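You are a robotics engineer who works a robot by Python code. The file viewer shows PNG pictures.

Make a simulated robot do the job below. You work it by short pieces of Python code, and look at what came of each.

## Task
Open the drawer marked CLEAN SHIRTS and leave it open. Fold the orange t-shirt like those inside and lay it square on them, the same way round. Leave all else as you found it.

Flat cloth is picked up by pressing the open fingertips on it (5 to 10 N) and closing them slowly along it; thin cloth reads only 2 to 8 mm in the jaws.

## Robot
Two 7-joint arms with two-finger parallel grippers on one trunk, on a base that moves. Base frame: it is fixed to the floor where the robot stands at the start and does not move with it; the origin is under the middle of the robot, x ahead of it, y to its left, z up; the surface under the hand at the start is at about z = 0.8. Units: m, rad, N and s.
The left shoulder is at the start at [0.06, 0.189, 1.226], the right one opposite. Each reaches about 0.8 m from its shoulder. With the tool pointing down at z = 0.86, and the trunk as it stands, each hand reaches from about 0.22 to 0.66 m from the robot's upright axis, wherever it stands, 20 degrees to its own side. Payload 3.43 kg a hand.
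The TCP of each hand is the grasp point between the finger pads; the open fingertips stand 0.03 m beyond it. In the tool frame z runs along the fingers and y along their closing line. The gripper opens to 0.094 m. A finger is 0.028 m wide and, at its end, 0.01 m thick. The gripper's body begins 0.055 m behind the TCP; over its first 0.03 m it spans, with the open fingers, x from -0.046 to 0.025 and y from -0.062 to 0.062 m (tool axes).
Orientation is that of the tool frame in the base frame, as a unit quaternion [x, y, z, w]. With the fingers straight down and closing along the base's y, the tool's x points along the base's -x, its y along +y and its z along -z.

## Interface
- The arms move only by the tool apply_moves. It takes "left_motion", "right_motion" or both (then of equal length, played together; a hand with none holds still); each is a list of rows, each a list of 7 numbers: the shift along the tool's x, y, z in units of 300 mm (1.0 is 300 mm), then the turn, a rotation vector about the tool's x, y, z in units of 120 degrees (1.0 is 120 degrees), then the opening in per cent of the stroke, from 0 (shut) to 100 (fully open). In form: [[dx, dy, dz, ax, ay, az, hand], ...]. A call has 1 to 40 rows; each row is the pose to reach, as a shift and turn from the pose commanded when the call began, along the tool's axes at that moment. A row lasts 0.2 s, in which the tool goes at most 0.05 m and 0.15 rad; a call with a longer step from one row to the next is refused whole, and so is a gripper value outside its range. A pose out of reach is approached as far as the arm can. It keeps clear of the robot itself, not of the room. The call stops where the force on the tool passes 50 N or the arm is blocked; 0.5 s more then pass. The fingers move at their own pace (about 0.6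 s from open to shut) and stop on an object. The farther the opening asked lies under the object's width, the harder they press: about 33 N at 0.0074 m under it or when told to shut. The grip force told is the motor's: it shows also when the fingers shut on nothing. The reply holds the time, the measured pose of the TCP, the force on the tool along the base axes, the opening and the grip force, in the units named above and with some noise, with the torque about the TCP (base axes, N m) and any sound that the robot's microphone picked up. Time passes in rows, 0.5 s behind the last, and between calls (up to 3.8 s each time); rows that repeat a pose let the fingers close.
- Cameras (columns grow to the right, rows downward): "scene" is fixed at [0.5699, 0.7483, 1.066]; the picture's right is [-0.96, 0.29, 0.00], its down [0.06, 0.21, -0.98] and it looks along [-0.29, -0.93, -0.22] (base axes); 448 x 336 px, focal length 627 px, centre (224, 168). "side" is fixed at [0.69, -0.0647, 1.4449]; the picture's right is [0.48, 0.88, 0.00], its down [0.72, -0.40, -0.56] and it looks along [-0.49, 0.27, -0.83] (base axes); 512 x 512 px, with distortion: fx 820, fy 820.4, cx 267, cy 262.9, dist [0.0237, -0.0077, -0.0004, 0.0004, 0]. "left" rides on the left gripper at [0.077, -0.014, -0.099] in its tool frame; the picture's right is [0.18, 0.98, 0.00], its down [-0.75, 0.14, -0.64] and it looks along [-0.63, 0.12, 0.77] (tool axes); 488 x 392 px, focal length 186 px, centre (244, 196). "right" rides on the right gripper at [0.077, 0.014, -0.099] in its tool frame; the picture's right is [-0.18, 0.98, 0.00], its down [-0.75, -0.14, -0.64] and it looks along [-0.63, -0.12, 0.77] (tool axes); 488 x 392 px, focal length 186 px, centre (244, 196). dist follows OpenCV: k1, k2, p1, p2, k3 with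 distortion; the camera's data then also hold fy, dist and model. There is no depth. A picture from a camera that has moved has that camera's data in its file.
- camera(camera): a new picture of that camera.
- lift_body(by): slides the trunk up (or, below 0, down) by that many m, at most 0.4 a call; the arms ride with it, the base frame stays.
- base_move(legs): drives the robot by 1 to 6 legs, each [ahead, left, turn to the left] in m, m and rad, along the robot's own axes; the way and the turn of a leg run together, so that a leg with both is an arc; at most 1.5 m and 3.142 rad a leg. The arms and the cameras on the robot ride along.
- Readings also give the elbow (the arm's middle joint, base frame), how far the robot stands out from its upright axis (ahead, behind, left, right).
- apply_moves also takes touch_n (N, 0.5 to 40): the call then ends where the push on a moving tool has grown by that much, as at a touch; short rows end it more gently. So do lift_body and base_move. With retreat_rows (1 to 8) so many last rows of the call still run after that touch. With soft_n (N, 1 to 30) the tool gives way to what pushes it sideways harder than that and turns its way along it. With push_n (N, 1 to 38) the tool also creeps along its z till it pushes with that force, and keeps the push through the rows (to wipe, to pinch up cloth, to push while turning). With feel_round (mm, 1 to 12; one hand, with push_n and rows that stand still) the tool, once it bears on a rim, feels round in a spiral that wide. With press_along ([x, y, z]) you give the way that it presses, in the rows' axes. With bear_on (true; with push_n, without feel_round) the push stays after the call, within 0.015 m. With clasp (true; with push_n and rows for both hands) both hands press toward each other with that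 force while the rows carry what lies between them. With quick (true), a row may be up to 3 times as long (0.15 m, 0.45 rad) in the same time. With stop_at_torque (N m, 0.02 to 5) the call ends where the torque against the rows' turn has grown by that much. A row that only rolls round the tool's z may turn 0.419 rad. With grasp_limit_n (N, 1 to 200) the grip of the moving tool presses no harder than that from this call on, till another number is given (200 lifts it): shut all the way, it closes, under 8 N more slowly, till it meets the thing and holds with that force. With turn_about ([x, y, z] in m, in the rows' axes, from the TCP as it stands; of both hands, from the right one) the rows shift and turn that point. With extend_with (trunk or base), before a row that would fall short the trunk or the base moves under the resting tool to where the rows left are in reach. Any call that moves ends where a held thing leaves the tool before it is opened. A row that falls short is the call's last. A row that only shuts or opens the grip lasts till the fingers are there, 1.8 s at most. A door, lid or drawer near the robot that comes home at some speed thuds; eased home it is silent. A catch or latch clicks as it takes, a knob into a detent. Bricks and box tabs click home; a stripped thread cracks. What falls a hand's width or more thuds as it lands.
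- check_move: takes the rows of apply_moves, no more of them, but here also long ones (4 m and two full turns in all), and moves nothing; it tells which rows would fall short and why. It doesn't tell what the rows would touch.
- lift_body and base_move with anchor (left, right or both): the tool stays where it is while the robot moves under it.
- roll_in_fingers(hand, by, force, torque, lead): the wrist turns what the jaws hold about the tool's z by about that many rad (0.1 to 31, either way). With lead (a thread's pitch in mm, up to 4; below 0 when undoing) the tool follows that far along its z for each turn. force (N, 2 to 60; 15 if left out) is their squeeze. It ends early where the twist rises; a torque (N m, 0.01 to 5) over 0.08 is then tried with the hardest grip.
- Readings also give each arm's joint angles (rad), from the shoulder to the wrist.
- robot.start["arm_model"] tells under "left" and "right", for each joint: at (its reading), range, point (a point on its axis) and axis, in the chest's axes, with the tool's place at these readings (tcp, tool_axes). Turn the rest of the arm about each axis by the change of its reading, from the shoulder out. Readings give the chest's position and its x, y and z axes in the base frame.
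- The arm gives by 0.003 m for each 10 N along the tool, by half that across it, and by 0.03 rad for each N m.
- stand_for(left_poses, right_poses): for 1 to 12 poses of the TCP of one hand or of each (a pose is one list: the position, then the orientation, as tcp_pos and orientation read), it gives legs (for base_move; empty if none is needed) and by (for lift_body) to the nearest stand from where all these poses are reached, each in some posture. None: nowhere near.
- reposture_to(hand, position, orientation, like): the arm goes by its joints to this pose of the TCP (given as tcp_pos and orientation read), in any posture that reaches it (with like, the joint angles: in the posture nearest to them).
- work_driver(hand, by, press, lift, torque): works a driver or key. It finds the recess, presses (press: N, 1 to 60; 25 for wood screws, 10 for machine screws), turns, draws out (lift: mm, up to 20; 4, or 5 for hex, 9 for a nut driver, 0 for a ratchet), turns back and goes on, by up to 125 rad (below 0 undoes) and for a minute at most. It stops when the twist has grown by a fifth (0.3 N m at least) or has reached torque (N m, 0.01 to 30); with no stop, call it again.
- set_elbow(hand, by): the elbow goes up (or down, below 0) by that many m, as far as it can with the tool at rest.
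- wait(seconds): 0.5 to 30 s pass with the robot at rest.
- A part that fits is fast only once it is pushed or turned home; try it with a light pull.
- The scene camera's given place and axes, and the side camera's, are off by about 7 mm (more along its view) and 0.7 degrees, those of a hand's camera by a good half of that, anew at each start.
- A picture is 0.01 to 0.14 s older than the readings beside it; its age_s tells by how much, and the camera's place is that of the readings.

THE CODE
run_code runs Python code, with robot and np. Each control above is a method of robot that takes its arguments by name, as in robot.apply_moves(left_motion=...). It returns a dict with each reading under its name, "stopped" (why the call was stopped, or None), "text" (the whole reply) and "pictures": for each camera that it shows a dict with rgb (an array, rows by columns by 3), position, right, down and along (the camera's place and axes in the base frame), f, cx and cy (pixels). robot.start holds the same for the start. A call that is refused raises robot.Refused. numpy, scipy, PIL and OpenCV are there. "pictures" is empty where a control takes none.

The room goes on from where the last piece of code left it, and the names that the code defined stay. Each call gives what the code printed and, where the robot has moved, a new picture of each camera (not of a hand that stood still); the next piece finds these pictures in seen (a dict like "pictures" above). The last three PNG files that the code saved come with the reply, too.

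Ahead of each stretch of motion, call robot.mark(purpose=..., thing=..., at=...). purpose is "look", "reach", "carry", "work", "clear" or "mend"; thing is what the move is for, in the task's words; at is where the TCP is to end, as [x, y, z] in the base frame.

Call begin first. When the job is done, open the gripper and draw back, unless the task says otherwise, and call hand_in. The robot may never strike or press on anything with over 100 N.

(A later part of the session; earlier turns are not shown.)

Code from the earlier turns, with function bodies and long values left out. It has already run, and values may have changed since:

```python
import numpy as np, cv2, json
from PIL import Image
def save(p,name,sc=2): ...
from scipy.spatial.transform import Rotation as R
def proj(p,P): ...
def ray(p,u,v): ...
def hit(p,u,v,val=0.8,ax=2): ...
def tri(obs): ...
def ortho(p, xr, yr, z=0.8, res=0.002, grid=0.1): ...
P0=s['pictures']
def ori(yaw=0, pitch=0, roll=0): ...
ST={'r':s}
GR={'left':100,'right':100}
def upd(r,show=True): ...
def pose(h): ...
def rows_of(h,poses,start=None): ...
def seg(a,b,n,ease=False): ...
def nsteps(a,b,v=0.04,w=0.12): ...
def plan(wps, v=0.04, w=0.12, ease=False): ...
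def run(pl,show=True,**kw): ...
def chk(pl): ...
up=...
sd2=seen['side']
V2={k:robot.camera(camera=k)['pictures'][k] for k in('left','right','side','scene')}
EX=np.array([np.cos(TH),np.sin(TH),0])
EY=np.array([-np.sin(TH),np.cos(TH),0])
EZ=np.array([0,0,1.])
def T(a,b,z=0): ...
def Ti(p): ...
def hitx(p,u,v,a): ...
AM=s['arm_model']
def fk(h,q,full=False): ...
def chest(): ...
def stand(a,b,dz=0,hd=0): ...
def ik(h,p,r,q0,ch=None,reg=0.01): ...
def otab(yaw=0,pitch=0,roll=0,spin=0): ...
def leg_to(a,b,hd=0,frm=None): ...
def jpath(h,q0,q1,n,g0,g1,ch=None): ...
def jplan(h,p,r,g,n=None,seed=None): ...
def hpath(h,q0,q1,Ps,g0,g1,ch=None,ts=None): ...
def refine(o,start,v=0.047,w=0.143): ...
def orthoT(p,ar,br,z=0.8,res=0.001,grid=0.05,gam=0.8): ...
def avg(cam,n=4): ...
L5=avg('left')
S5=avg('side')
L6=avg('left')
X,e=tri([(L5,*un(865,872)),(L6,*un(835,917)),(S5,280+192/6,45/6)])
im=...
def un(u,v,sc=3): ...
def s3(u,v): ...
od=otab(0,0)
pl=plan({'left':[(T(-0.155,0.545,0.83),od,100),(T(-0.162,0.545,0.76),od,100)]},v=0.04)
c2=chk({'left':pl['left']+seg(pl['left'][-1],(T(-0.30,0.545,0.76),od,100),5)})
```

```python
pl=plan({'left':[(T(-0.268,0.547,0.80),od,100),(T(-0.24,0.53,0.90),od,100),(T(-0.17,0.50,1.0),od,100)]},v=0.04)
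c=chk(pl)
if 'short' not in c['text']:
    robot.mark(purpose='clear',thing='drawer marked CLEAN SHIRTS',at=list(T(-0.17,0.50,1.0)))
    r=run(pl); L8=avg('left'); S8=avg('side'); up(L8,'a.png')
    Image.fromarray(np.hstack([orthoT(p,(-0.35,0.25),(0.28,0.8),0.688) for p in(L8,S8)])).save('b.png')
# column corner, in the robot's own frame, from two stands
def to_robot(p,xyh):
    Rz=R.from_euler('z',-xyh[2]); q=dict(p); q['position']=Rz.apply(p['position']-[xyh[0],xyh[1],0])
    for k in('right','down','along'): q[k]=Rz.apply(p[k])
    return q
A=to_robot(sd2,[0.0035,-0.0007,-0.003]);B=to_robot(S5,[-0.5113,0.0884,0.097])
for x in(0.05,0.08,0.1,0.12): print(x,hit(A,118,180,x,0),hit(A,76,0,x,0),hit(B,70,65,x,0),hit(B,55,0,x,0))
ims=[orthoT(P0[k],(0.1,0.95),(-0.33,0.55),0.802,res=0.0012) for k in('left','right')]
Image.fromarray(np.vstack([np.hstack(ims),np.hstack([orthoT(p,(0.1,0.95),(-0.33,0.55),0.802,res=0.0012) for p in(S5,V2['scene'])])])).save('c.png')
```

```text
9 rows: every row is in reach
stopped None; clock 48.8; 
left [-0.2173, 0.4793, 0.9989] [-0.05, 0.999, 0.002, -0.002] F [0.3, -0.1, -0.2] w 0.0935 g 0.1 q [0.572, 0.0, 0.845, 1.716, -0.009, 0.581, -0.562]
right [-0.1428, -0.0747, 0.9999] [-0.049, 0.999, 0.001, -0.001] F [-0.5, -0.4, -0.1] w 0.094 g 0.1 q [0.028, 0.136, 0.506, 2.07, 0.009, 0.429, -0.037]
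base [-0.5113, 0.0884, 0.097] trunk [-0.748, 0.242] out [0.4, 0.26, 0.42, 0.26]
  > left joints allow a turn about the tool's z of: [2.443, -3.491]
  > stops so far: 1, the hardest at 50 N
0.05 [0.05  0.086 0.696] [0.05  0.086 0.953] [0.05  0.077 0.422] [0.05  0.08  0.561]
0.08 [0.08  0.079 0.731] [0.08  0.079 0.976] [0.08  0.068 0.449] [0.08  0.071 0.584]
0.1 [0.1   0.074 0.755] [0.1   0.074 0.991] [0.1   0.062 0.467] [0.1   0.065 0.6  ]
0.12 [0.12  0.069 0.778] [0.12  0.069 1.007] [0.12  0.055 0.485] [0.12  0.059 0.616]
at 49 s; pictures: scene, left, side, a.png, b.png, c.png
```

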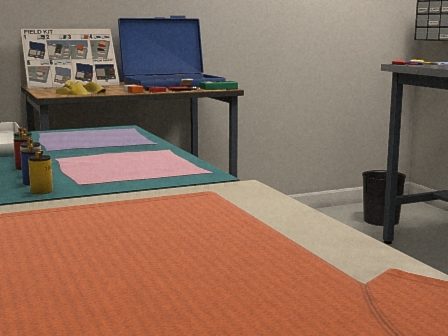

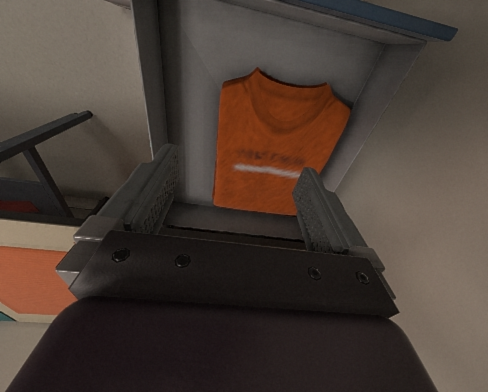

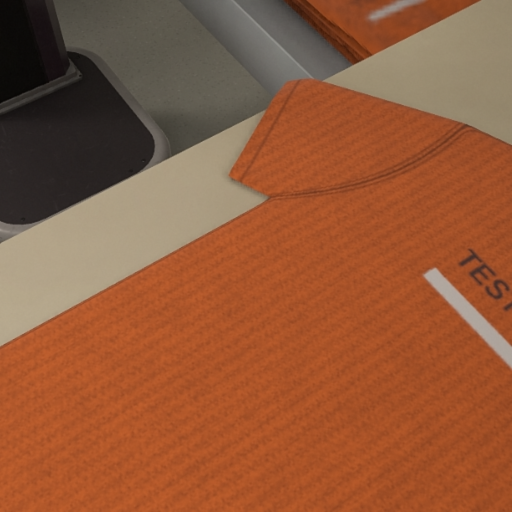

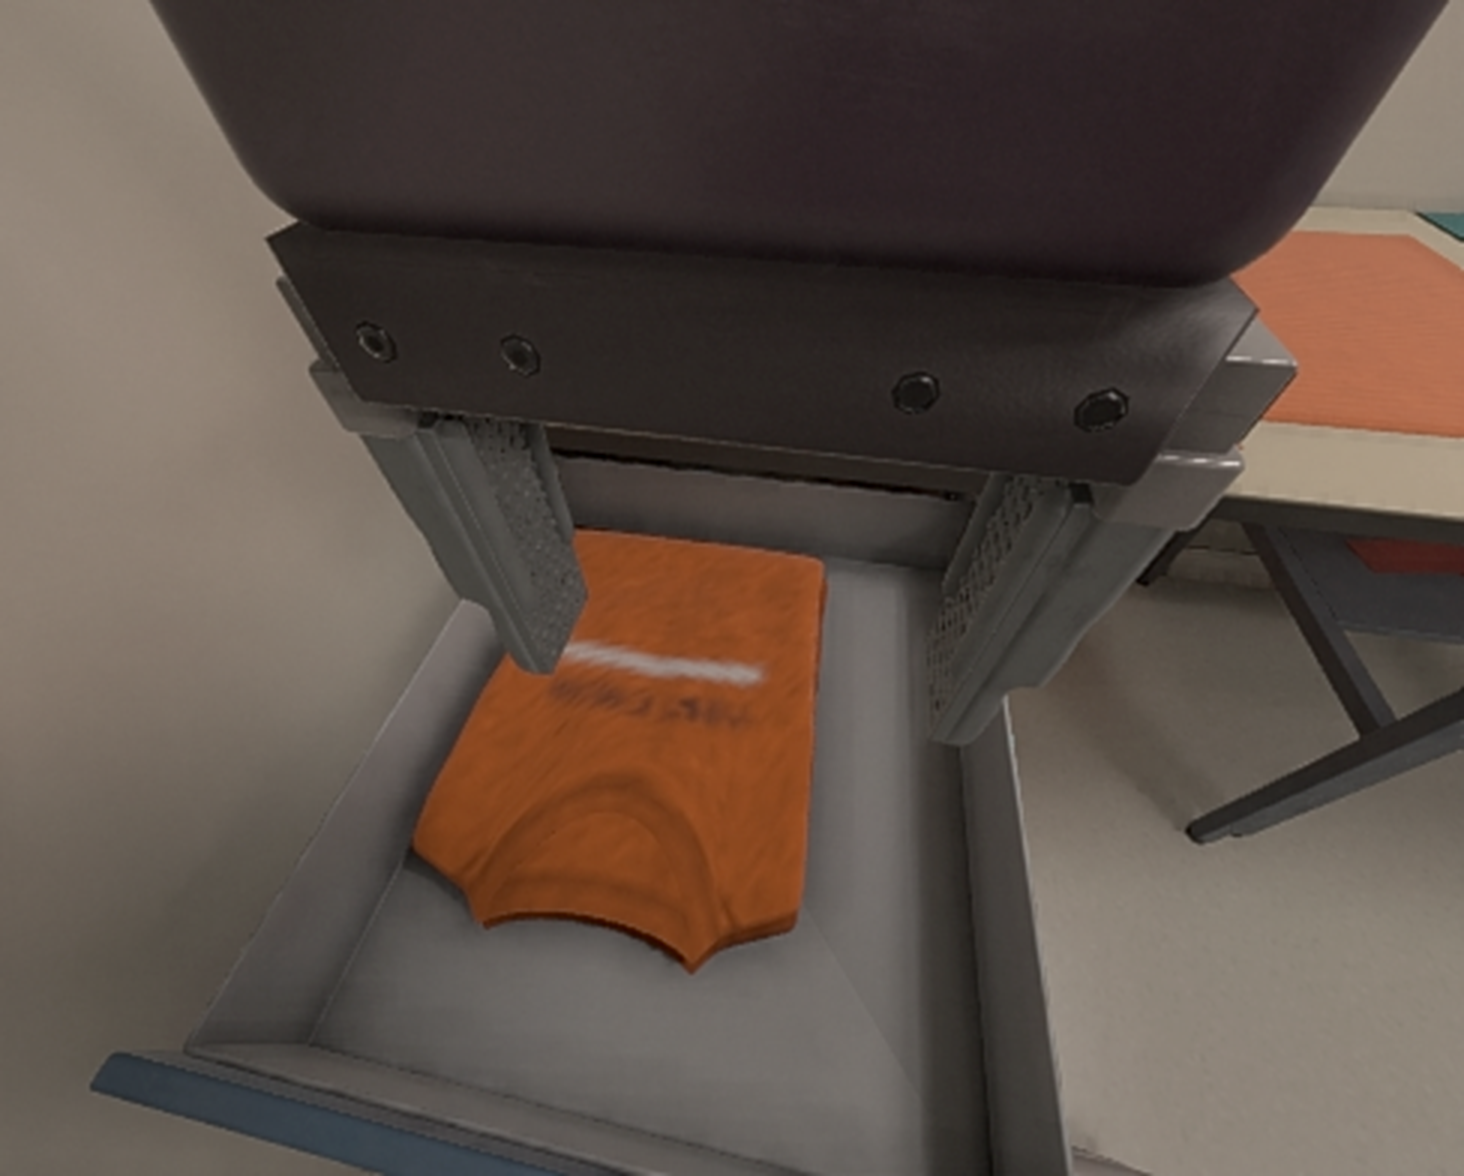

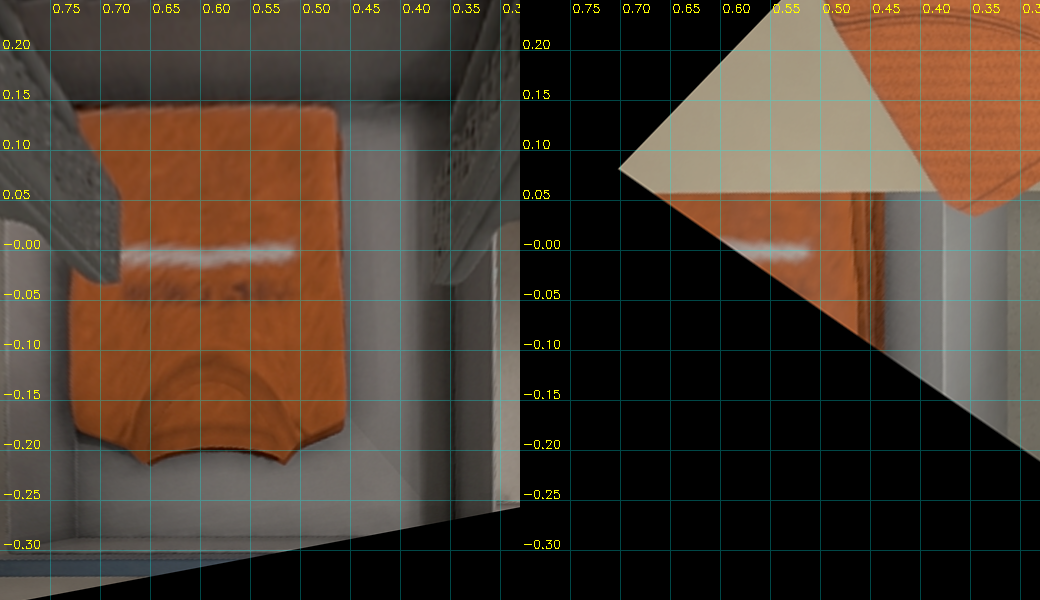

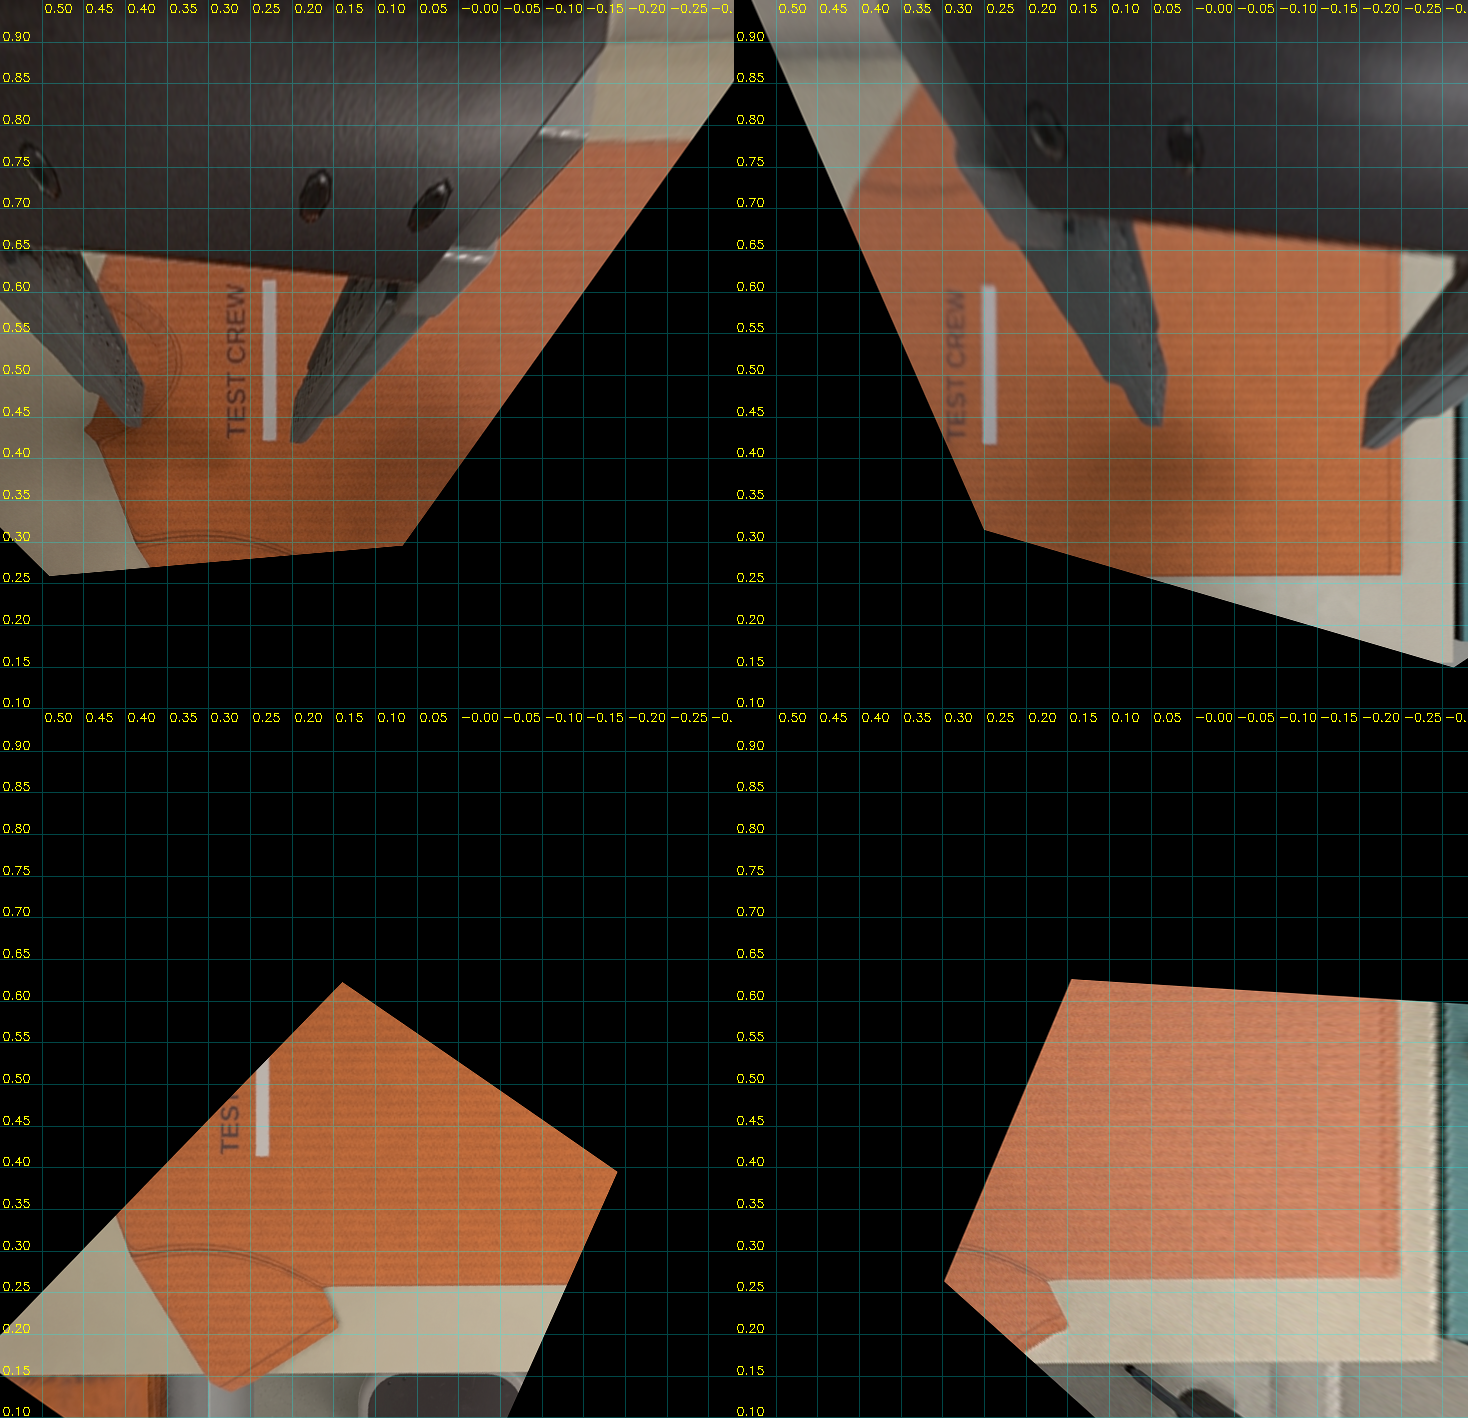

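```python
ZT=0.80
YAW={'left':-90,'right':90}
def hand_at(h,a,b,hgt,pitch=0,yaw=0):
    # fingertip point at (a,b,ZT+hgt); fingers close along a; pitch swings the fingers toward +a
    r=otab(yaw,pitch)*R.from_euler('z',-YAW[h],degrees=True)
    return T(a,b,ZT+hgt)-r.apply([0,0,0.03]),r
print(hand_at('left',0.38,0.395,0)[1].as_matrix(),hand_at('right',0.38,0.395,0,30)[1].as_matrix())
def feas(h,poses,ch,q):
    out=[];qs=[]
    for p,r in poses:
        q,e1,e2=ik(h,p,r,q,ch); out.append(round(float(e1+0.3*e2),3)); qs.append(q)
    return out,np.array(qs)
F1=[(0.38,0.05,0),(0.38,0,0),(0.41,0.1,15),(0.48,0.22,35),(0.58,0.30,50),(0.50,0.22,45),(0.36,0.10,38),(0.24,0.012,32),(0.19,0.03,30),(0.19,0.12,15)]
for a0 in(-0.08,-0.14,-0.2):
  for dz in(-0.05,0.05,0.12):
    ch=stand(a0,0.085,dz)
    o,qs=feas('left',[hand_at('left',a,0.395,hh,pp) for a,hh,pp in F1],ch,[0.3,0.6,0.6,1.5,0,0.3,-1.8]); print(a0,dz,o); 
    if dz==0.05: print(qs)
```

```text
[[-0.099  0.995  0.   ]
 [ 0.995  0.099  0.   ]
 [ 0.     0.    -1.   ]] [[ 0.099 -0.862  0.498]
 [-0.995 -0.086  0.05 ]
 [-0.    -0.5   -0.866]]
-0.08 -0.05 [0.0, 0.0, 0.0, 0.0, 0.0, 0.0, 0.07, 0.139, 0.141, 0.025]
-0.08 0.05 [0.0, 0.0, 0.0, 0.0, 0.0, 0.025, 0.112, 0.169, 0.183, 0.049]
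[[ 0.296  1.014  0.552  1.223  0.001  0.354 -1.868]
 [ 0.295  1.185  0.527  1.1    0.002  0.33  -1.868]
 [ 0.318  0.624  1.017  1.082  0.444  0.19  -2.316]
 [ 0.322  0.136  1.515  0.741  0.842  0.246 -2.664]
 [ 0.282  0.271  1.462  0.416  1.001  0.257 -2.74 ]
 [ 0.32   0.179  1.638  0.524  1.187  0.229 -2.982]
 [ 0.388  0.275  1.638  0.719  1.09   0.184 -2.982]
 [ 0.512  0.555  1.638  0.656  0.947  0.157 -2.982]
 [ 0.59   0.302  1.638  0.986  0.861  0.136 -2.982]
 [ 0.603 -0.227  1.638  1.501  0.828  0.129 -2.982]]
-0.08 0.12 [0.0, 0.0, 0.001, 0.0, 0.0, 0.0, 0.0, 0.0, 0.0, 0.0]
-0.14 -0.05 [0.0, 0.0, 0.0, 0.0, 0.0, 0.0, 0.038, 0.105, 0.111, 0.0]
-0.14 0.05 [0.0, 0.0, 0.0, 0.0, 0.0, 0.0, 0.069, 0.127, 0.146, 0.017]
[[ 0.259  1.201  0.384  1.007  0.001  0.551 -1.831]
 [ 0.259  1.382  0.341  0.876  0.001  0.545 -1.831]
 [ 0.276  0.928  0.578  1.136  0.281  0.259 -2.11 ]
 [ 0.279  0.477  1.093  0.806  0.743  0.236 -2.53 ]
 [ 0.249  0.617  1.004  0.505  0.878  0.248 -2.595]
 [ 0.286  0.434  1.511  0.313  1.036  0.235 -2.8  ]
 [ 0.352  0.462  1.638  0.446  1.128  0.197 -2.982]
 [ 0.443  0.684  1.638  0.435  1.018  0.173 -2.982]
 [ 0.493  0.422  1.638  0.788  0.96   0.147 -2.982]
 [ 0.506 -0.087  1.638  1.307  0.924  0.138 -2.982]]
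-0.14 0.12 [0.0, 0.0, 0.0, 0.0, 0.0, 0.0, 0.067, 0.112, 0.146, 0.042]
-0.2 -0.05 [0.0, 0.0, 0.0, 0.0, 0.0, 0.0, 0.0, 0.068, 0.079, 0.0]
-0.2 0.05 [0.0, 0.0, 0.0, 0.0, 0.0, 0.0, 0.019, 0.081, 0.106, 0.0]
[[ 0.23   1.493  0.135  0.7    0.001  0.815 -1.802]
 [ 0.23   1.771 -0.001  0.489  0.001  0.884 -1.801]
 [ 0.244  1.203  0.261  1.003  0.153  0.426 -1.946]
 [ 0.246  0.851  0.557  0.92   0.578  0.259 -2.335]
 [ 0.222  1.047  0.37   0.638  0.652  0.283 -2.347]
 [ 0.252  0.753  1.037  0.44   0.897  0.228 -2.634]
 [ 0.323  0.635  1.638  0.18   1.159  0.207 -2.982]
 [ 0.396  0.821  1.638  0.199  1.069  0.19  -2.982]
 [ 0.428  0.548  1.638  0.576  1.028  0.16  -2.982]
 [ 0.425  0.138  1.473  1.211  0.925  0.134 -2.903]]
-0.2 0.12 [0.003, 0.03, 0.039, 0.072, 0.02, 0.076, 0.144, 0.167, 0.221, 0.244]
at 49 s; pictures: none, as the robot has not moved
```

```python
def hand_at(h,a,b,hgt,pitch=0,yaw=None,ch=None,zt=None):
    c,Rc=ch or chest(); sh=c+Rc@np.array(AM[h]['point'][0]); tip=T(a,b,(ZT if zt is None else zt)+hgt)
    psi=np.arctan2(tip[1]-sh[1],tip[0]-sh[0]); ax=np.array([np.sin(psi),-np.cos(psi),0])
    r=R.from_rotvec(ax*np.radians(pitch))*otab(YAW[h] if yaw is None else yaw,0)
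    return tip-r.apply([0,0,0.03]),r
print(Ti(hand_at('left',0.38,0.395,0,30)[1].apply([0,0,1])))
for a0 in(-0.08,-0.14):
  for dz in(-0.05,0.05,0.12):
    ch=stand(a0,0.085,dz)
    o,qs=feas('left',[hand_at('left',a,0.395,hh,pp,ch=ch) for a,hh,pp in F1],ch,[0.3,0.6,0.6,1.5,0,0.3,-1.8]); print(a0,dz,o); 
    if dz==-0.05: print(qs)
F2=[(0.485,0.05,0),(0.485,0,0),(0.46,0.1,0),(0.38,0.2,0),(0.22,0.28,0),(0.30,0.19,-5),(0.38,0.1,-10),(0.465,0.012,-20),(0.52,0.03,-10)]
for a0 in(-0.14,-0.08,-0.02,0.02):
  for dz in(-0.05,0.03,0.10,0.17):
    ch=stand(a0,0.085,dz)
    o,qs=feas('left',[hand_at('left',a,0.395,hh,pp,ch=ch) for a,hh,pp in F2],ch,[0.3,0.6,0.6,1.5,0,0.3,-1.8]); print('F2',a0,dz,o)
```

```text
[ 0.498  0.043 -0.866]
-0.08 -0.05 [0.0, 0.0, 0.0, 0.0, 0.0, 0.0, 0.0, 0.0, 0.0, 0.0]
[[ 0.296  0.719  0.549  1.404  0.001  0.471 -1.867]
 [ 0.296  0.856  0.564  1.32   0.001  0.403 -1.868]
 [ 0.276  0.513  0.605  1.56   0.003  0.203 -1.85 ]
 [ 0.239  0.294  0.568  1.623  0.016  0.047 -1.826]
 [ 0.201  0.393  0.482  1.396  0.035 -0.    -1.805]
 [ 0.231  0.291  0.647  1.632 -0.003 -0.212 -1.798]
 [ 0.31   0.275  0.936  1.866 -0.001 -0.597 -1.88 ]
 [ 0.437  0.426  1.2    1.858 -0.    -0.899 -2.008]
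 [ 0.524  0.33   1.234  2.017 -0.    -0.961 -2.095]
 [ 0.524  0.021  0.81   2.293 -0.001 -0.242 -2.094]]
-0.08 0.05 [0.0, 0.0, 0.0, 0.0, 0.0, 0.0, 0.0, 0.0, 0.0, 0.0]
-0.08 0.12 [0.0, 0.0, 0.0, 0.0, 0.0, 0.0, 0.0, 0.0, 0.0, 0.0]
-0.14 -0.05 [0.0, 0.0, 0.0, 0.0, 0.0, 0.0, 0.0, 0.0, 0.0, 0.0]
[[ 0.259  0.906  0.415  1.177  0.001  0.645 -1.831]
 [ 0.259  1.04   0.418  1.096  0.001  0.589 -1.831]
 [ 0.244  0.691  0.49   1.345  0.002  0.356 -1.816]
 [ 0.215  0.49   0.47   1.399  0.004  0.174 -1.789]
 [ 0.183  0.633  0.347  1.148  0.005  0.142 -1.758]
 [ 0.207  0.488  0.53   1.425 -0.008 -0.085 -1.77 ]
 [ 0.27   0.417  0.806  1.717 -0.001 -0.46  -1.84 ]
 [ 0.363  0.515  1.036  1.786 -0.001 -0.751 -1.934]
 [ 0.423  0.402  1.076  1.95  -0.    -0.809 -1.994]
 [ 0.423  0.127  0.745  2.126 -0.003 -0.116 -1.991]]
-0.14 0.05 [0.0, 0.0, 0.0, 0.0, 0.0, 0.0, 0.0, 0.0, 0.0, 0.0]
-0.14 0.12 [0.0, 0.0, 0.0, 0.0, 0.0, 0.0, 0.0, 0.0, 0.0, 0.0]
F2 -0.14 -0.05 [0.02, 0.019, 0.007, 0.0, 0.0, 0.0, 0.008, 0.124, 0.112]
F2 -0.14 0.03 [0.022, 0.033, 0.0, 0.0, 0.0, 0.0, 0.0, 0.126, 0.116]
F2 -0.14 0.1 [0.04, 0.063, 0.001, 0.0, 0.0, 0.0, 0.0, 0.141, 0.133]
F2 -0.14 0.17 [0.074, 0.103, 0.023, 0.0, 0.0, 0.0, 0.0, 0.167, 0.161]
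F2 -0.08 -0.05 [0.0, 0.0, 0.0, 0.0, 0.0, 0.0, 0.0, 0.073, 0.058]
F2 -0.08 0.03 [0.0, 0.0, 0.0, 0.0, 0.0, 0.0, 0.0, 0.072, 0.059]
F2 -0.08 0.1 [0.0, 0.004, 0.0, 0.0, 0.0, 0.0, 0.0, 0.085, 0.074]
F2 -0.08 0.17 [0.015, 0.047, 0.0, 0.0, 0.0, 0.0, 0.0, 0.112, 0.103]
F2 -0.02 -0.05 [0.0, 0.0, 0.0, 0.0, 0.0, 0.0, 0.0, 0.024, 0.008]
F2 -0.02 0.03 [0.0, 0.0, 0.0, 0.0, 0.0, 0.0, 0.0, 0.021, 0.004]
F2 -0.02 0.1 [0.0, 0.0, 0.0, 0.0, 0.0, 0.0, 0.0, 0.032, 0.017]
F2 -0.02 0.17 [0.0, 0.0, 0.0, 0.0, 0.0, 0.0, 0.0, 0.058, 0.047]
F2 0.02 -0.05 [0.0, 0.0, 0.0, 0.0, 0.0, 0.0, 0.0, 0.0, 0.0]
F2 0.02 0.03 [0.0, 0.0, 0.0, 0.0, 0.0, 0.0, 0.0, 0.0, 0.0]
F2 0.02 0.1 [0.0, 0.0, 0.0, 0.0, 0.0, 0.0, 0.0, 0.0, 0.0]
F2 0.02 0.17 [0.0, 0.0, 0.0, 0.0, 0.0, 0.0, 0.0, 0.024, 0.01]
at 49 s; pictures: none, as the robot has not moved
```

```python
ch=stand(0.0,0.085,-0.055)
o,qs=feas('left',[hand_at('left',a,0.395,hh,pp,ch=ch) for a,hh,pp in F1],ch,[0.3,0.6,0.6,1.5,0,0.3,-1.8]); print(o);print(qs)
o2_,qs=feas('left',[hand_at('left',a,0.395,hh,pp,ch=ch) for a,hh,pp in F2],ch,[0.3,0.6,0.6,1.5,0,0.3,-1.8]); print(o2_);print(qs)
if max(o)<0.003:
    robot.mark(purpose='reach',thing='orange t-shirt',at=list(T(0.38,0.395,0.83)))
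    r=upd(robot.base_move(legs=[leg_to(-0.005,0.085)]))
    print(Ti([*ST['r']['robot x, y, heading'][:2],0]))
    V9={k:avg(k,3) for k in('left','right')}
    Image.fromarray(np.hstack([orthoT(V9[k],(0.1,0.95),(-0.33,0.55),0.802,res=0.0012) for k in('left','right')])).save('a.png')
```

```text
[0.0, 0.0, 0.0, 0.0, 0.0, 0.0, 0.0, 0.0, 0.0, 0.0]
[[ 0.363  0.512  0.682  1.676  0.001  0.273 -1.935]
 [ 0.363  0.659  0.715  1.581  0.002  0.188 -1.936]
 [ 0.335  0.306  0.716  1.832  0.017  0.028 -1.923]
 [ 0.283  0.058  0.645  1.911 -0.005 -0.082 -1.848]
 [ 0.231  0.132  0.563  1.714 -0.005 -0.138 -1.796]
 [ 0.271  0.066  0.723  1.921 -0.002 -0.352 -1.839]
 [ 0.386  0.109  1.07   2.077 -0.001 -0.776 -1.956]
 [ 0.593  0.317  1.416  1.937 -0.    -1.085 -2.164]
 [ 0.749  0.246  1.438  2.084  0.    -1.148 -2.32 ]
 [ 0.749 -0.064  0.835  2.522  0.    -0.412 -2.32 ]]
[0.0, 0.0, 0.0, 0.0, 0.0, 0.0, 0.0, 0.009, 0.0]
[[ 0.279  0.779  0.496  1.321  0.001  0.548 -1.851]
 [ 0.279  0.912  0.508  1.241  0.001  0.483 -1.851]
 [ 0.296  0.593  0.504  1.48   0.001  0.566 -1.867]
 [ 0.364  0.182  0.488  1.83   0.001  0.644 -1.935]
 [ 0.648 -0.294  0.288  2.365 -0.     0.784 -2.219]
 [ 0.469  0.13   0.42   2.1    0.     0.58  -2.04 ]
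 [ 0.364  0.586  0.403  1.718  0.001  0.61  -1.935]
 [ 0.292  1.359 -0.19   1.367  0.001  0.94  -1.863]
 [ 0.259  1.359 -0.228  1.29   0.001  0.897 -1.83 ]]
stopped None; clock 52.2; 
left [0.2841, 0.4762, 0.999] [-0.051, 0.999, 0.002, -0.003] F [0.1, 0.0, -0.1] w 0.0935 g 0.0 q [0.574, 0.002, 0.843, 1.714, -0.009, 0.583, -0.564]
right [0.3603, -0.0781, 0.9997] [-0.051, 0.999, 0.002, -0.001] F [0.3, -0.5, -0.1] w 0.094 g 0.0 q [0.028, 0.138, 0.506, 2.07, 0.009, 0.429, -0.038]
base [-0.0077, 0.0853, 0.102] trunk [-0.746, 0.244] out [0.4, 0.26, 0.42, 0.26]
  > stops so far: 1, the hardest at 50 N
[0.001 0.086 0.   ]
at 52 s; pictures: scene, right, left, side, a.png
```

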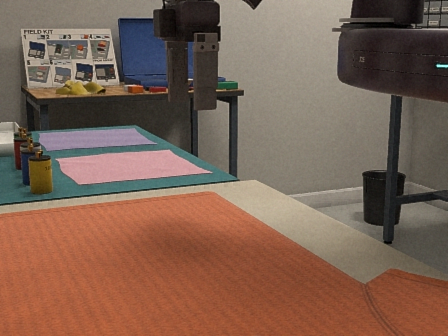

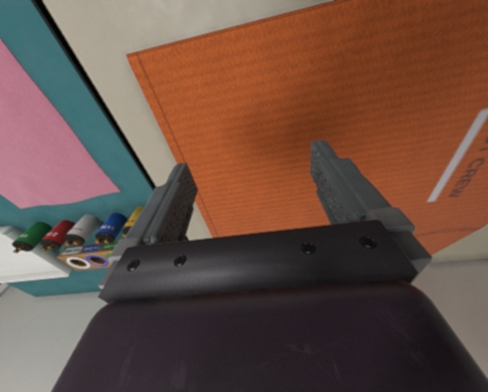

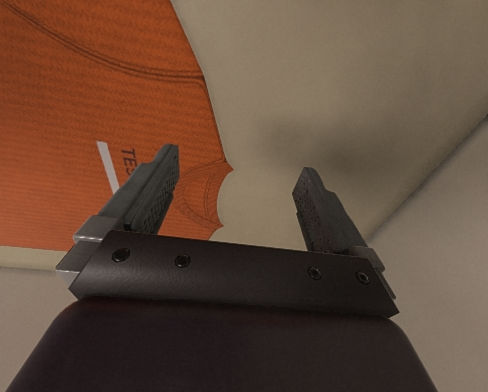

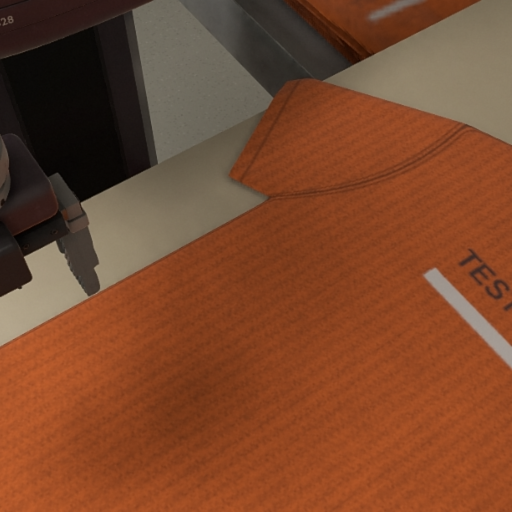

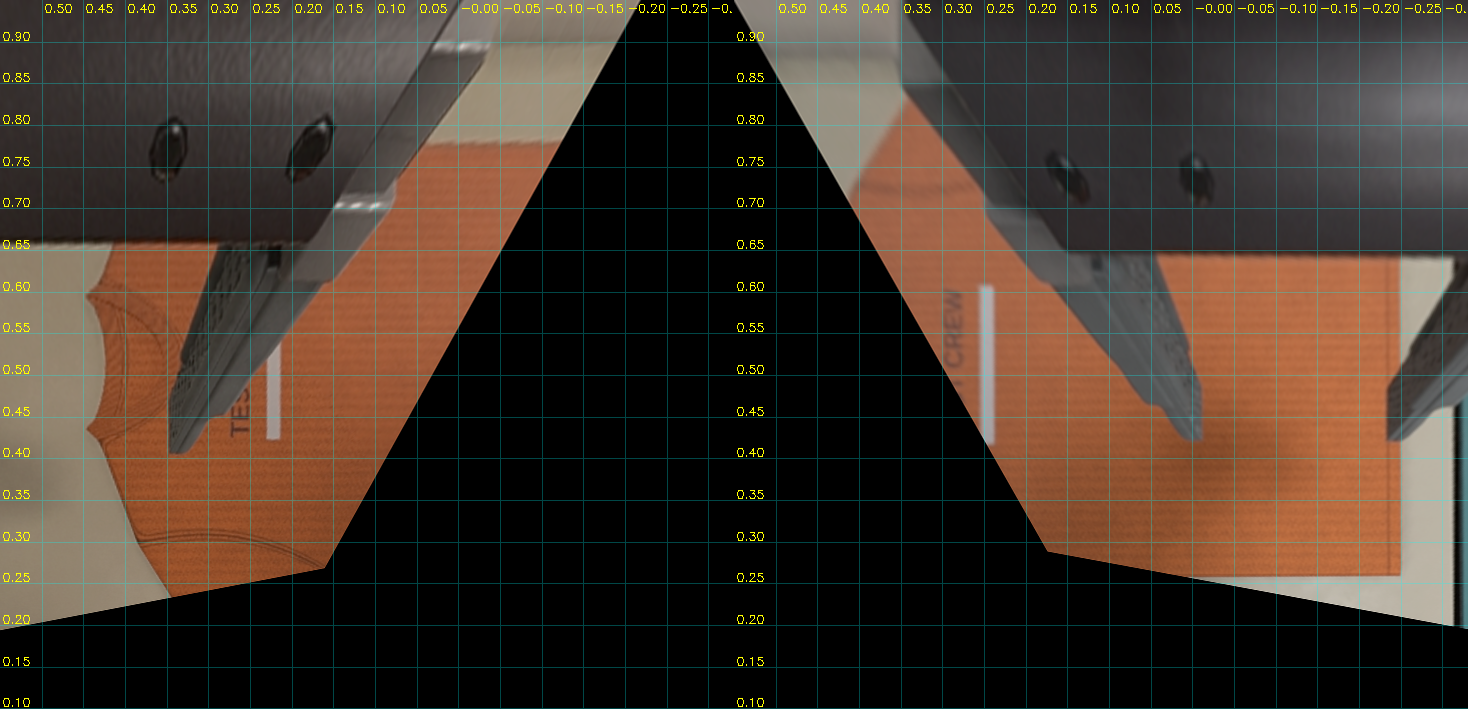

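```python
BL,BR=0.388,-0.226
pl=plan({'left':[(*hand_at('left',0.38,BL,0.035),55)],'right':[(*hand_at('right',0.38,BR,0.035),55)]},w=0.13)
c=chk(pl)
if 'short' not in c['text']:
    robot.mark(purpose='reach',thing='orange t-shirt, near fold line',at=list(T(0.38,BL,0.83)))
    r=run(pl)
    V10={k:avg(k,3) for k in('left','right','side')}
    Image.fromarray(np.hstack([orthoT(V10['left'],(0.2,0.7),(0.1,0.55),0.802,res=0.0008),orthoT(V10['right'],(0.2,0.7),(-0.35,0.1),0.802,res=0.0008)])).save('a.png')
```

```text
13 rows: every row is in reach
stopped None; clock 55.3; 
left [0.3387, 0.4229, 0.8661] [0.671, 0.742, -0.002, 0.002] F [0.1, 0.0, 0.0] w 0.0515 g 0.0 q [0.356, 0.4, 0.958, 1.48, 0.021, 0.304, -1.943]
right [0.3994, -0.1875, 0.8655] [0.742, -0.67, -0.001, 0.001] F [-0.2, -0.1, -0.6] w 0.052 g 0.1 q [0.361, 0.592, 0.621, 1.721, 0.002, 0.208, -1.936]
base [-0.0077, 0.0853, 0.102] trunk [-0.746, 0.244] out [0.43, 0.26, 0.41, 0.41]
  > left joints allow a turn about the tool's z of: [1.047, -4.887]
  > right joints allow a turn about the tool's z of: [4.887, -1.047]
  > stops so far: 1, the hardest at 50 N
at 55 s; pictures: scene, right, left, side, a.png
```

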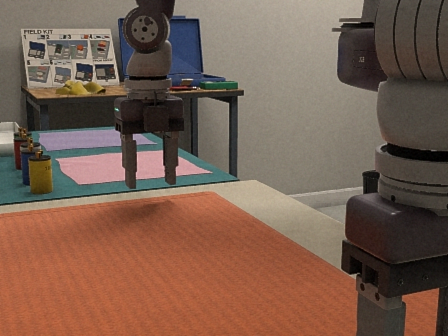

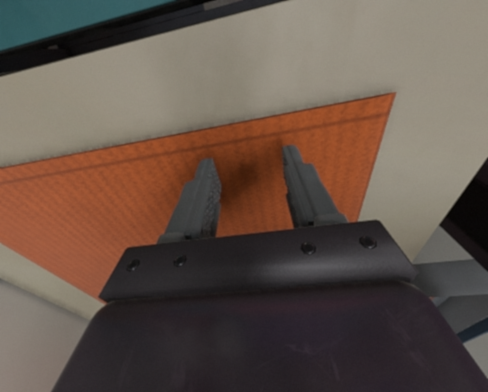

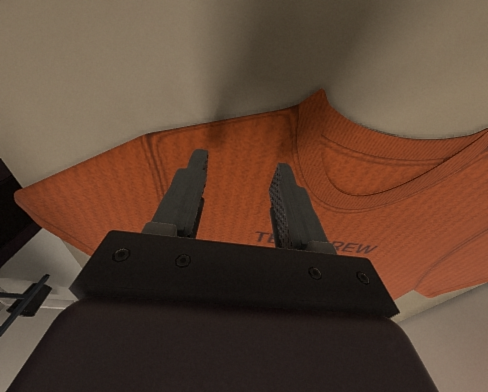

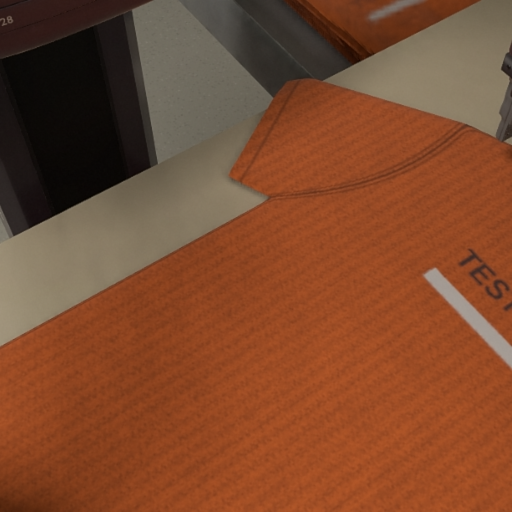

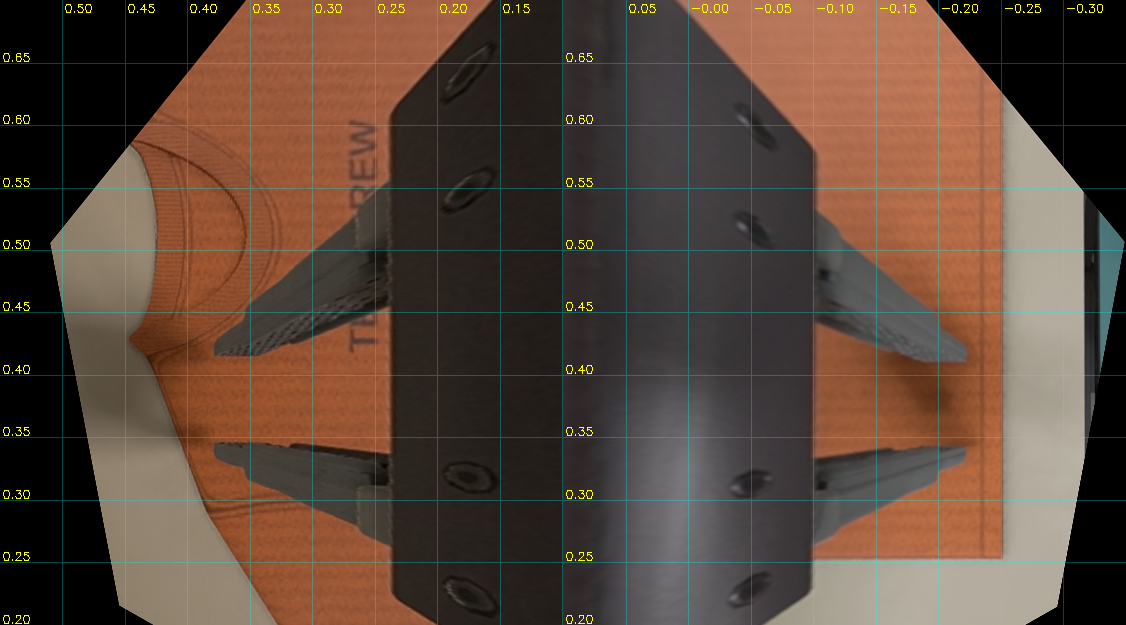

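```python
AF=0.373
pl=plan({'left':[(*hand_at('left',AF,BL,0.012),55)],'right':[(*hand_at('right',AF,BR,0.012),55)]},v=0.013)
r=run(pl,show=False)
def still(hs,gs):
    return {h+'_motion':[[0,0,0,0,0,0,float(g)] for g in gs] for h in hs}
r=upd(robot.apply_moves(**still(('left','right'),[55]*8),push_n=7))
print(Ti(pose('left')[0]),Ti(pose('right')[0]))
```

```text
stopped None; clock 58.1; 
left [0.3331, 0.4235, 0.8339] [0.67, 0.743, 0.003, 0.002] F [0.0, 0.3, 8.2] w 0.0515 g 0.1 q [0.36, 0.489, 0.988, 1.431, 0.0, 0.227, -1.927]
right [0.3946, -0.1881, 0.8352] [0.741, -0.671, 0.0, 0.001] F [-0.7, -1.0, 7.5] w 0.052 g 0.0 q [0.363, 0.674, 0.651, 1.672, -0.007, 0.147, -1.929]
base [-0.0077, 0.0853, 0.102] trunk [-0.746, 0.244] out [0.42, 0.26, 0.41, 0.41]
  > left joints allow a turn about the tool's z of: [1.047, -4.887]
  > right joints allow a turn about the tool's z of: [4.887, -1.047]
  > stops so far: 1, the hardest at 50 N
[0.374 0.388 0.834] [ 0.374 -0.226  0.835]
at 58 s; pictures: scene, right, left, side
```

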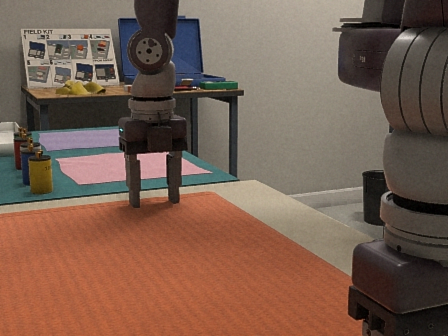

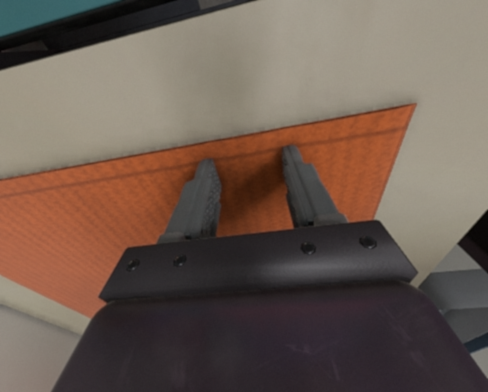

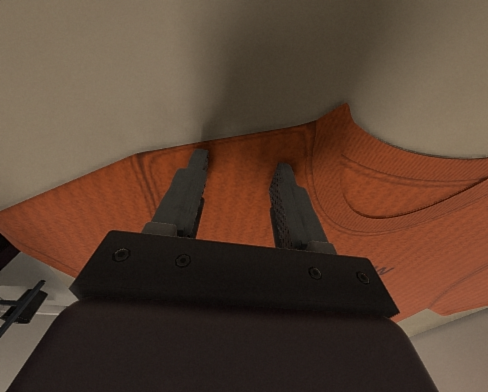

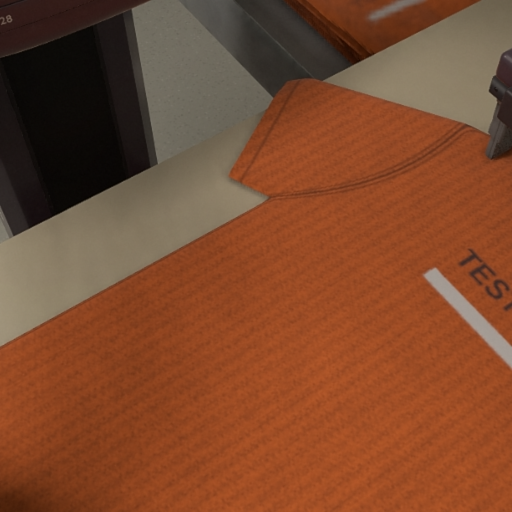

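```python
robot.mark(purpose='work',thing='orange t-shirt, pinch the near fold line',at=list(pose('left')[0]))
r=upd(robot.apply_moves(**still(('left','right'),[48,41,34,27,20,13,6,0,0,0]),push_n=7))
GR.update(left=0,right=0)
print(Ti(pose('left')[0]),Ti(pose('right')[0]))
```

```text
stopped None; clock 66.5; 
left [0.3333, 0.4235, 0.8341] [0.672, 0.741, 0.002, 0.0] F [0.1, 0.5, 7.2] w 0.0065 g 4.2 q [0.36, 0.49, 0.984, 1.431, -0.009, 0.23, -1.922]
right [0.395, -0.1881, 0.8353] [0.739, -0.674, 0.003, -0.003] F [0.4, -0.7, 7.0] w 0.0057 g 6.8 q [0.367, 0.67, 0.651, 1.681, 0.024, 0.131, -1.957]
base [-0.0077, 0.0853, 0.102] trunk [-0.746, 0.244] out [0.42, 0.26, 0.41, 0.41]
  > left joints allow a turn about the tool's z of: [1.047, -4.887]
  > right joints allow a turn about the tool's z of: [4.887, -1.047]
  > stops so far: 1, the hardest at 50 N
[0.374 0.388 0.834] [ 0.374 -0.226  0.835]
at 67 s; pictures: scene, right, left, side
```

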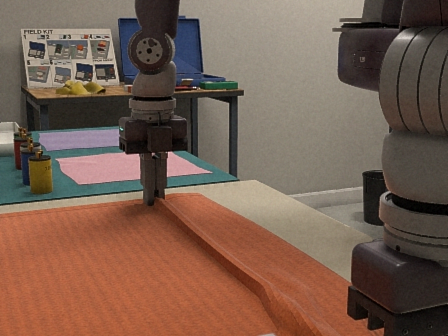

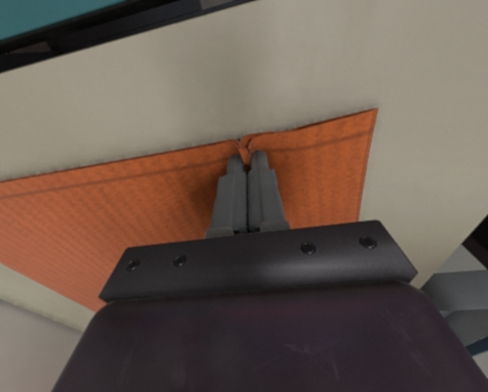

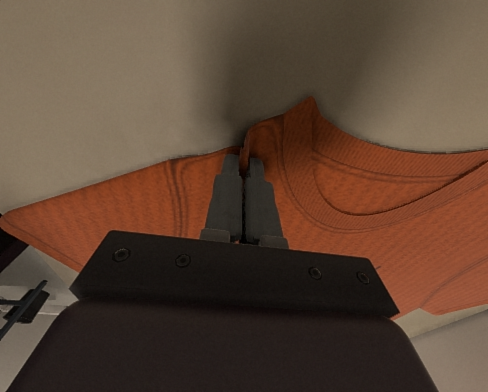

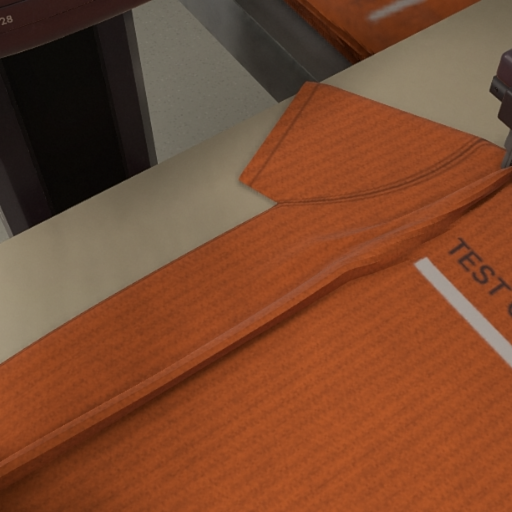

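```python
ZT=0.803
from scipy.interpolate import PchipInterpolator
def curve(keys,step=0.025,ease=True):
    # keys: rows of (a,h,pitch,...) ; resampled along the (a,h) arc with gentle start and end
    K=np.array(keys,float); d=np.r_[0,np.cumsum(np.hypot(np.diff(K[:,0]),np.diff(K[:,1]))+1e-4)]
    f=PchipInterpolator(d,K); n=int(np.ceil(d[-1]/step*(1.25 if ease else 1))); t=np.arange(1,n+1)/n
    if ease: t=0.5*t+0.5*t*t*(3-2*t)
    return f(t*d[-1])
def two(C,bl,br,g=0):
    return {'left':[(*hand_at('left',c[0],bl+c[3],c[1],c[2]),g if len(c)<5 else c[4]) for c in C],'right':[(*hand_at('right',c[0],br-c[3],c[1],c[2]),g if len(c)<5 else c[4]) for c in C]}
C=curve([(0.374,0.001,0,0),(0.380,0.05,4,0.002),(0.41,0.14,13,0.003),(0.48,0.24,24,0.003),(0.575,0.305,32,0.003)])
pl=two(C,BL,BR);c=chk(pl)
if 'short' not in c['text']:
    robot.mark(purpose='work',thing='orange t-shirt, fold the near side under',at=list(pl['left'][-1][0]))
    r=run(pl)
```

```text
20 rows: every row is in reach
stopped None; clock 71.6; 
left [0.5179, 0.4411, 1.1304] [0.645, 0.713, 0.239, 0.133] F [0.4, -1.0, -0.6] w 0.004 g 32.8 q [0.232, 0.133, 0.623, 1.386, 0.007, 0.443, -1.806]
right [0.5797, -0.167, 1.1297] [0.715, -0.644, 0.224, -0.154] F [-0.1, 0.8, -0.9] w 0.0053 g 5.5 q [0.23, 0.288, 0.321, 1.59, 0.003, 0.391, -1.808]
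base [-0.0077, 0.0853, 0.102] trunk [-0.746, 0.244] out [0.59, 0.26, 0.4, 0.4]
  > left joints allow a turn about the tool's z of: [1.222, -4.712]
  > right joints allow a turn about the tool's z of: [4.712, -1.222]
  > stops so far: 1, the hardest at 50 N
at 72 s; pictures: scene, right, left, side
```

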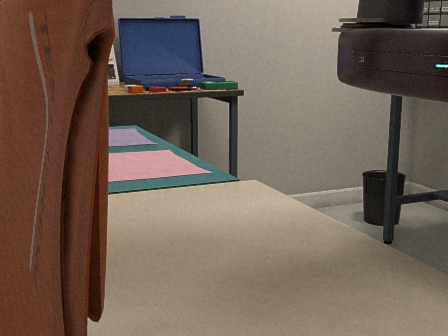

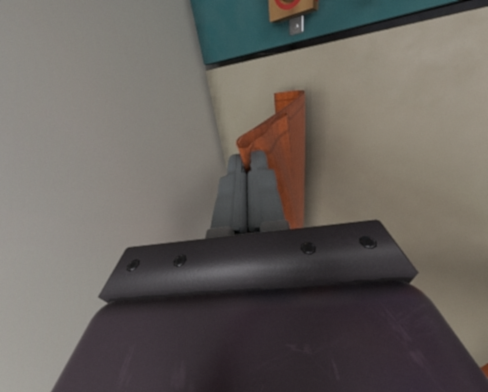

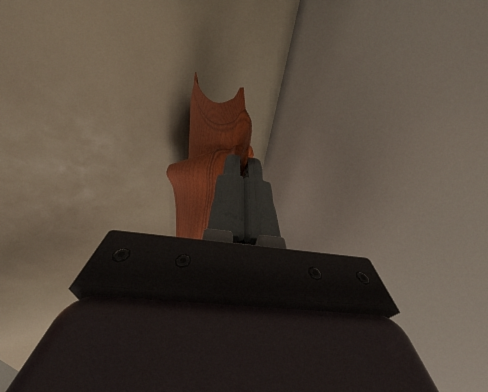

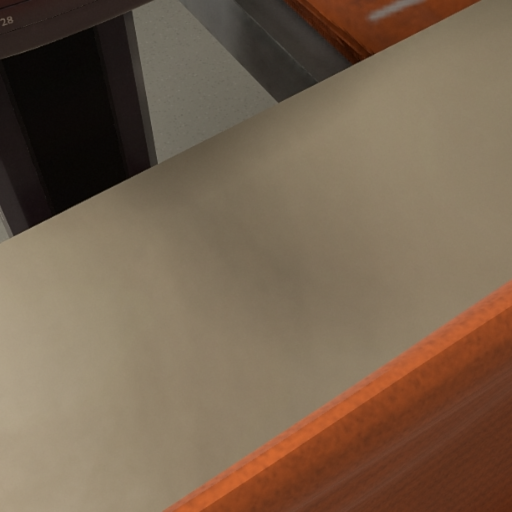

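```python
C=curve([(0.575,0.305,32,0.003),(0.545,0.258,32,0.003),(0.42,0.152,32,0.003),(0.295,0.045,32,0.003),(0.262,0.020,32,0.002),(0.238,0.012,32,0.001)],step=0.02)
pl=two(C,BL,BR);c=chk(pl)
if 'short' not in c['text']:
    robot.mark(purpose='work',thing='orange t-shirt, fold the near side under',at=list(pl['left'][-1][0]))
    r=run(pl)
```

```text
29 rows: left hand would fall short: row 24, 25, 26, 27, 28, 29 (row 24: the arm would meet the robot's body; short by 0.009 m and 0.0 rad; the last pose is in reach with the trunk moved by 0.1 m; with extend_with the robot looks for a place from which the rows are in reach)
right hand would fall short: row 24, 25, 26, 27, 28, 29 (row 24: the arm would meet the robot's body; short by 0.005 m and 0.0 rad; the last pose is in reach with the trunk moved by 0.1 m; with extend_with the robot looks for a place from which the rows are in reach)
at 73 s; pictures: scene, side
```

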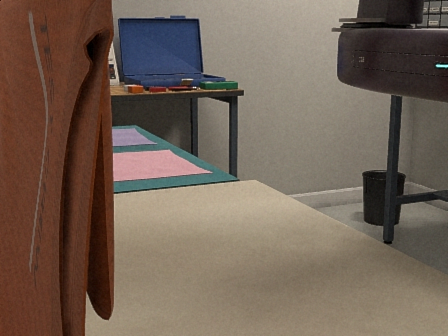

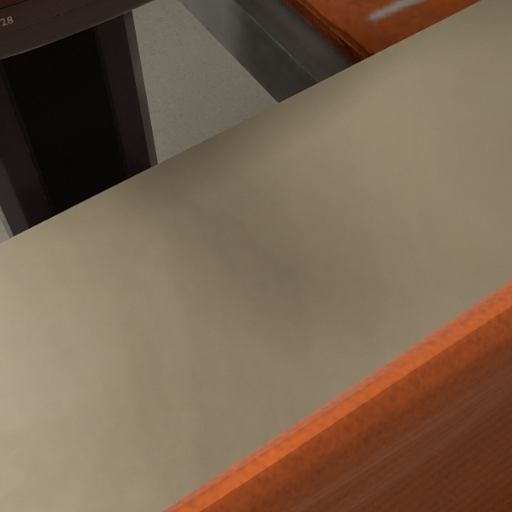

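```python
for pe,ae in[(22,0.24),(15,0.24),(10,0.24),(20,0.26)]:
    C=curve([(0.575,0.305,32,0.003),(0.545,0.258,31,0.003),(0.42,0.152,27,0.003),(ae+0.055,0.045,pe+2,0.003),(ae+0.022,0.020,pe,0.002),(ae,0.010,pe,0.001),(ae-0.05,0.015,pe-10,0.001),(ae-0.05,0.08,0,0.001)],step=0.025)
    print(pe,ae,len(C)); c=chk(two(C,BL,BR))
```

```text
22 0.24 29
29 rows: left hand would fall short: row 22 (row 22: the arm would meet the robot's body; short by 0.006 m and 0.0 rad; another posture of the arm reaches the last pose; with extend_with the robot looks for a place from which the rows are in reach)
15 0.24 29
29 rows: every row is in reach
10 0.24 29
29 rows: every row is in reach
20 0.26 28
28 rows: every row is in reach
at 73 s; pictures: scene, side
```

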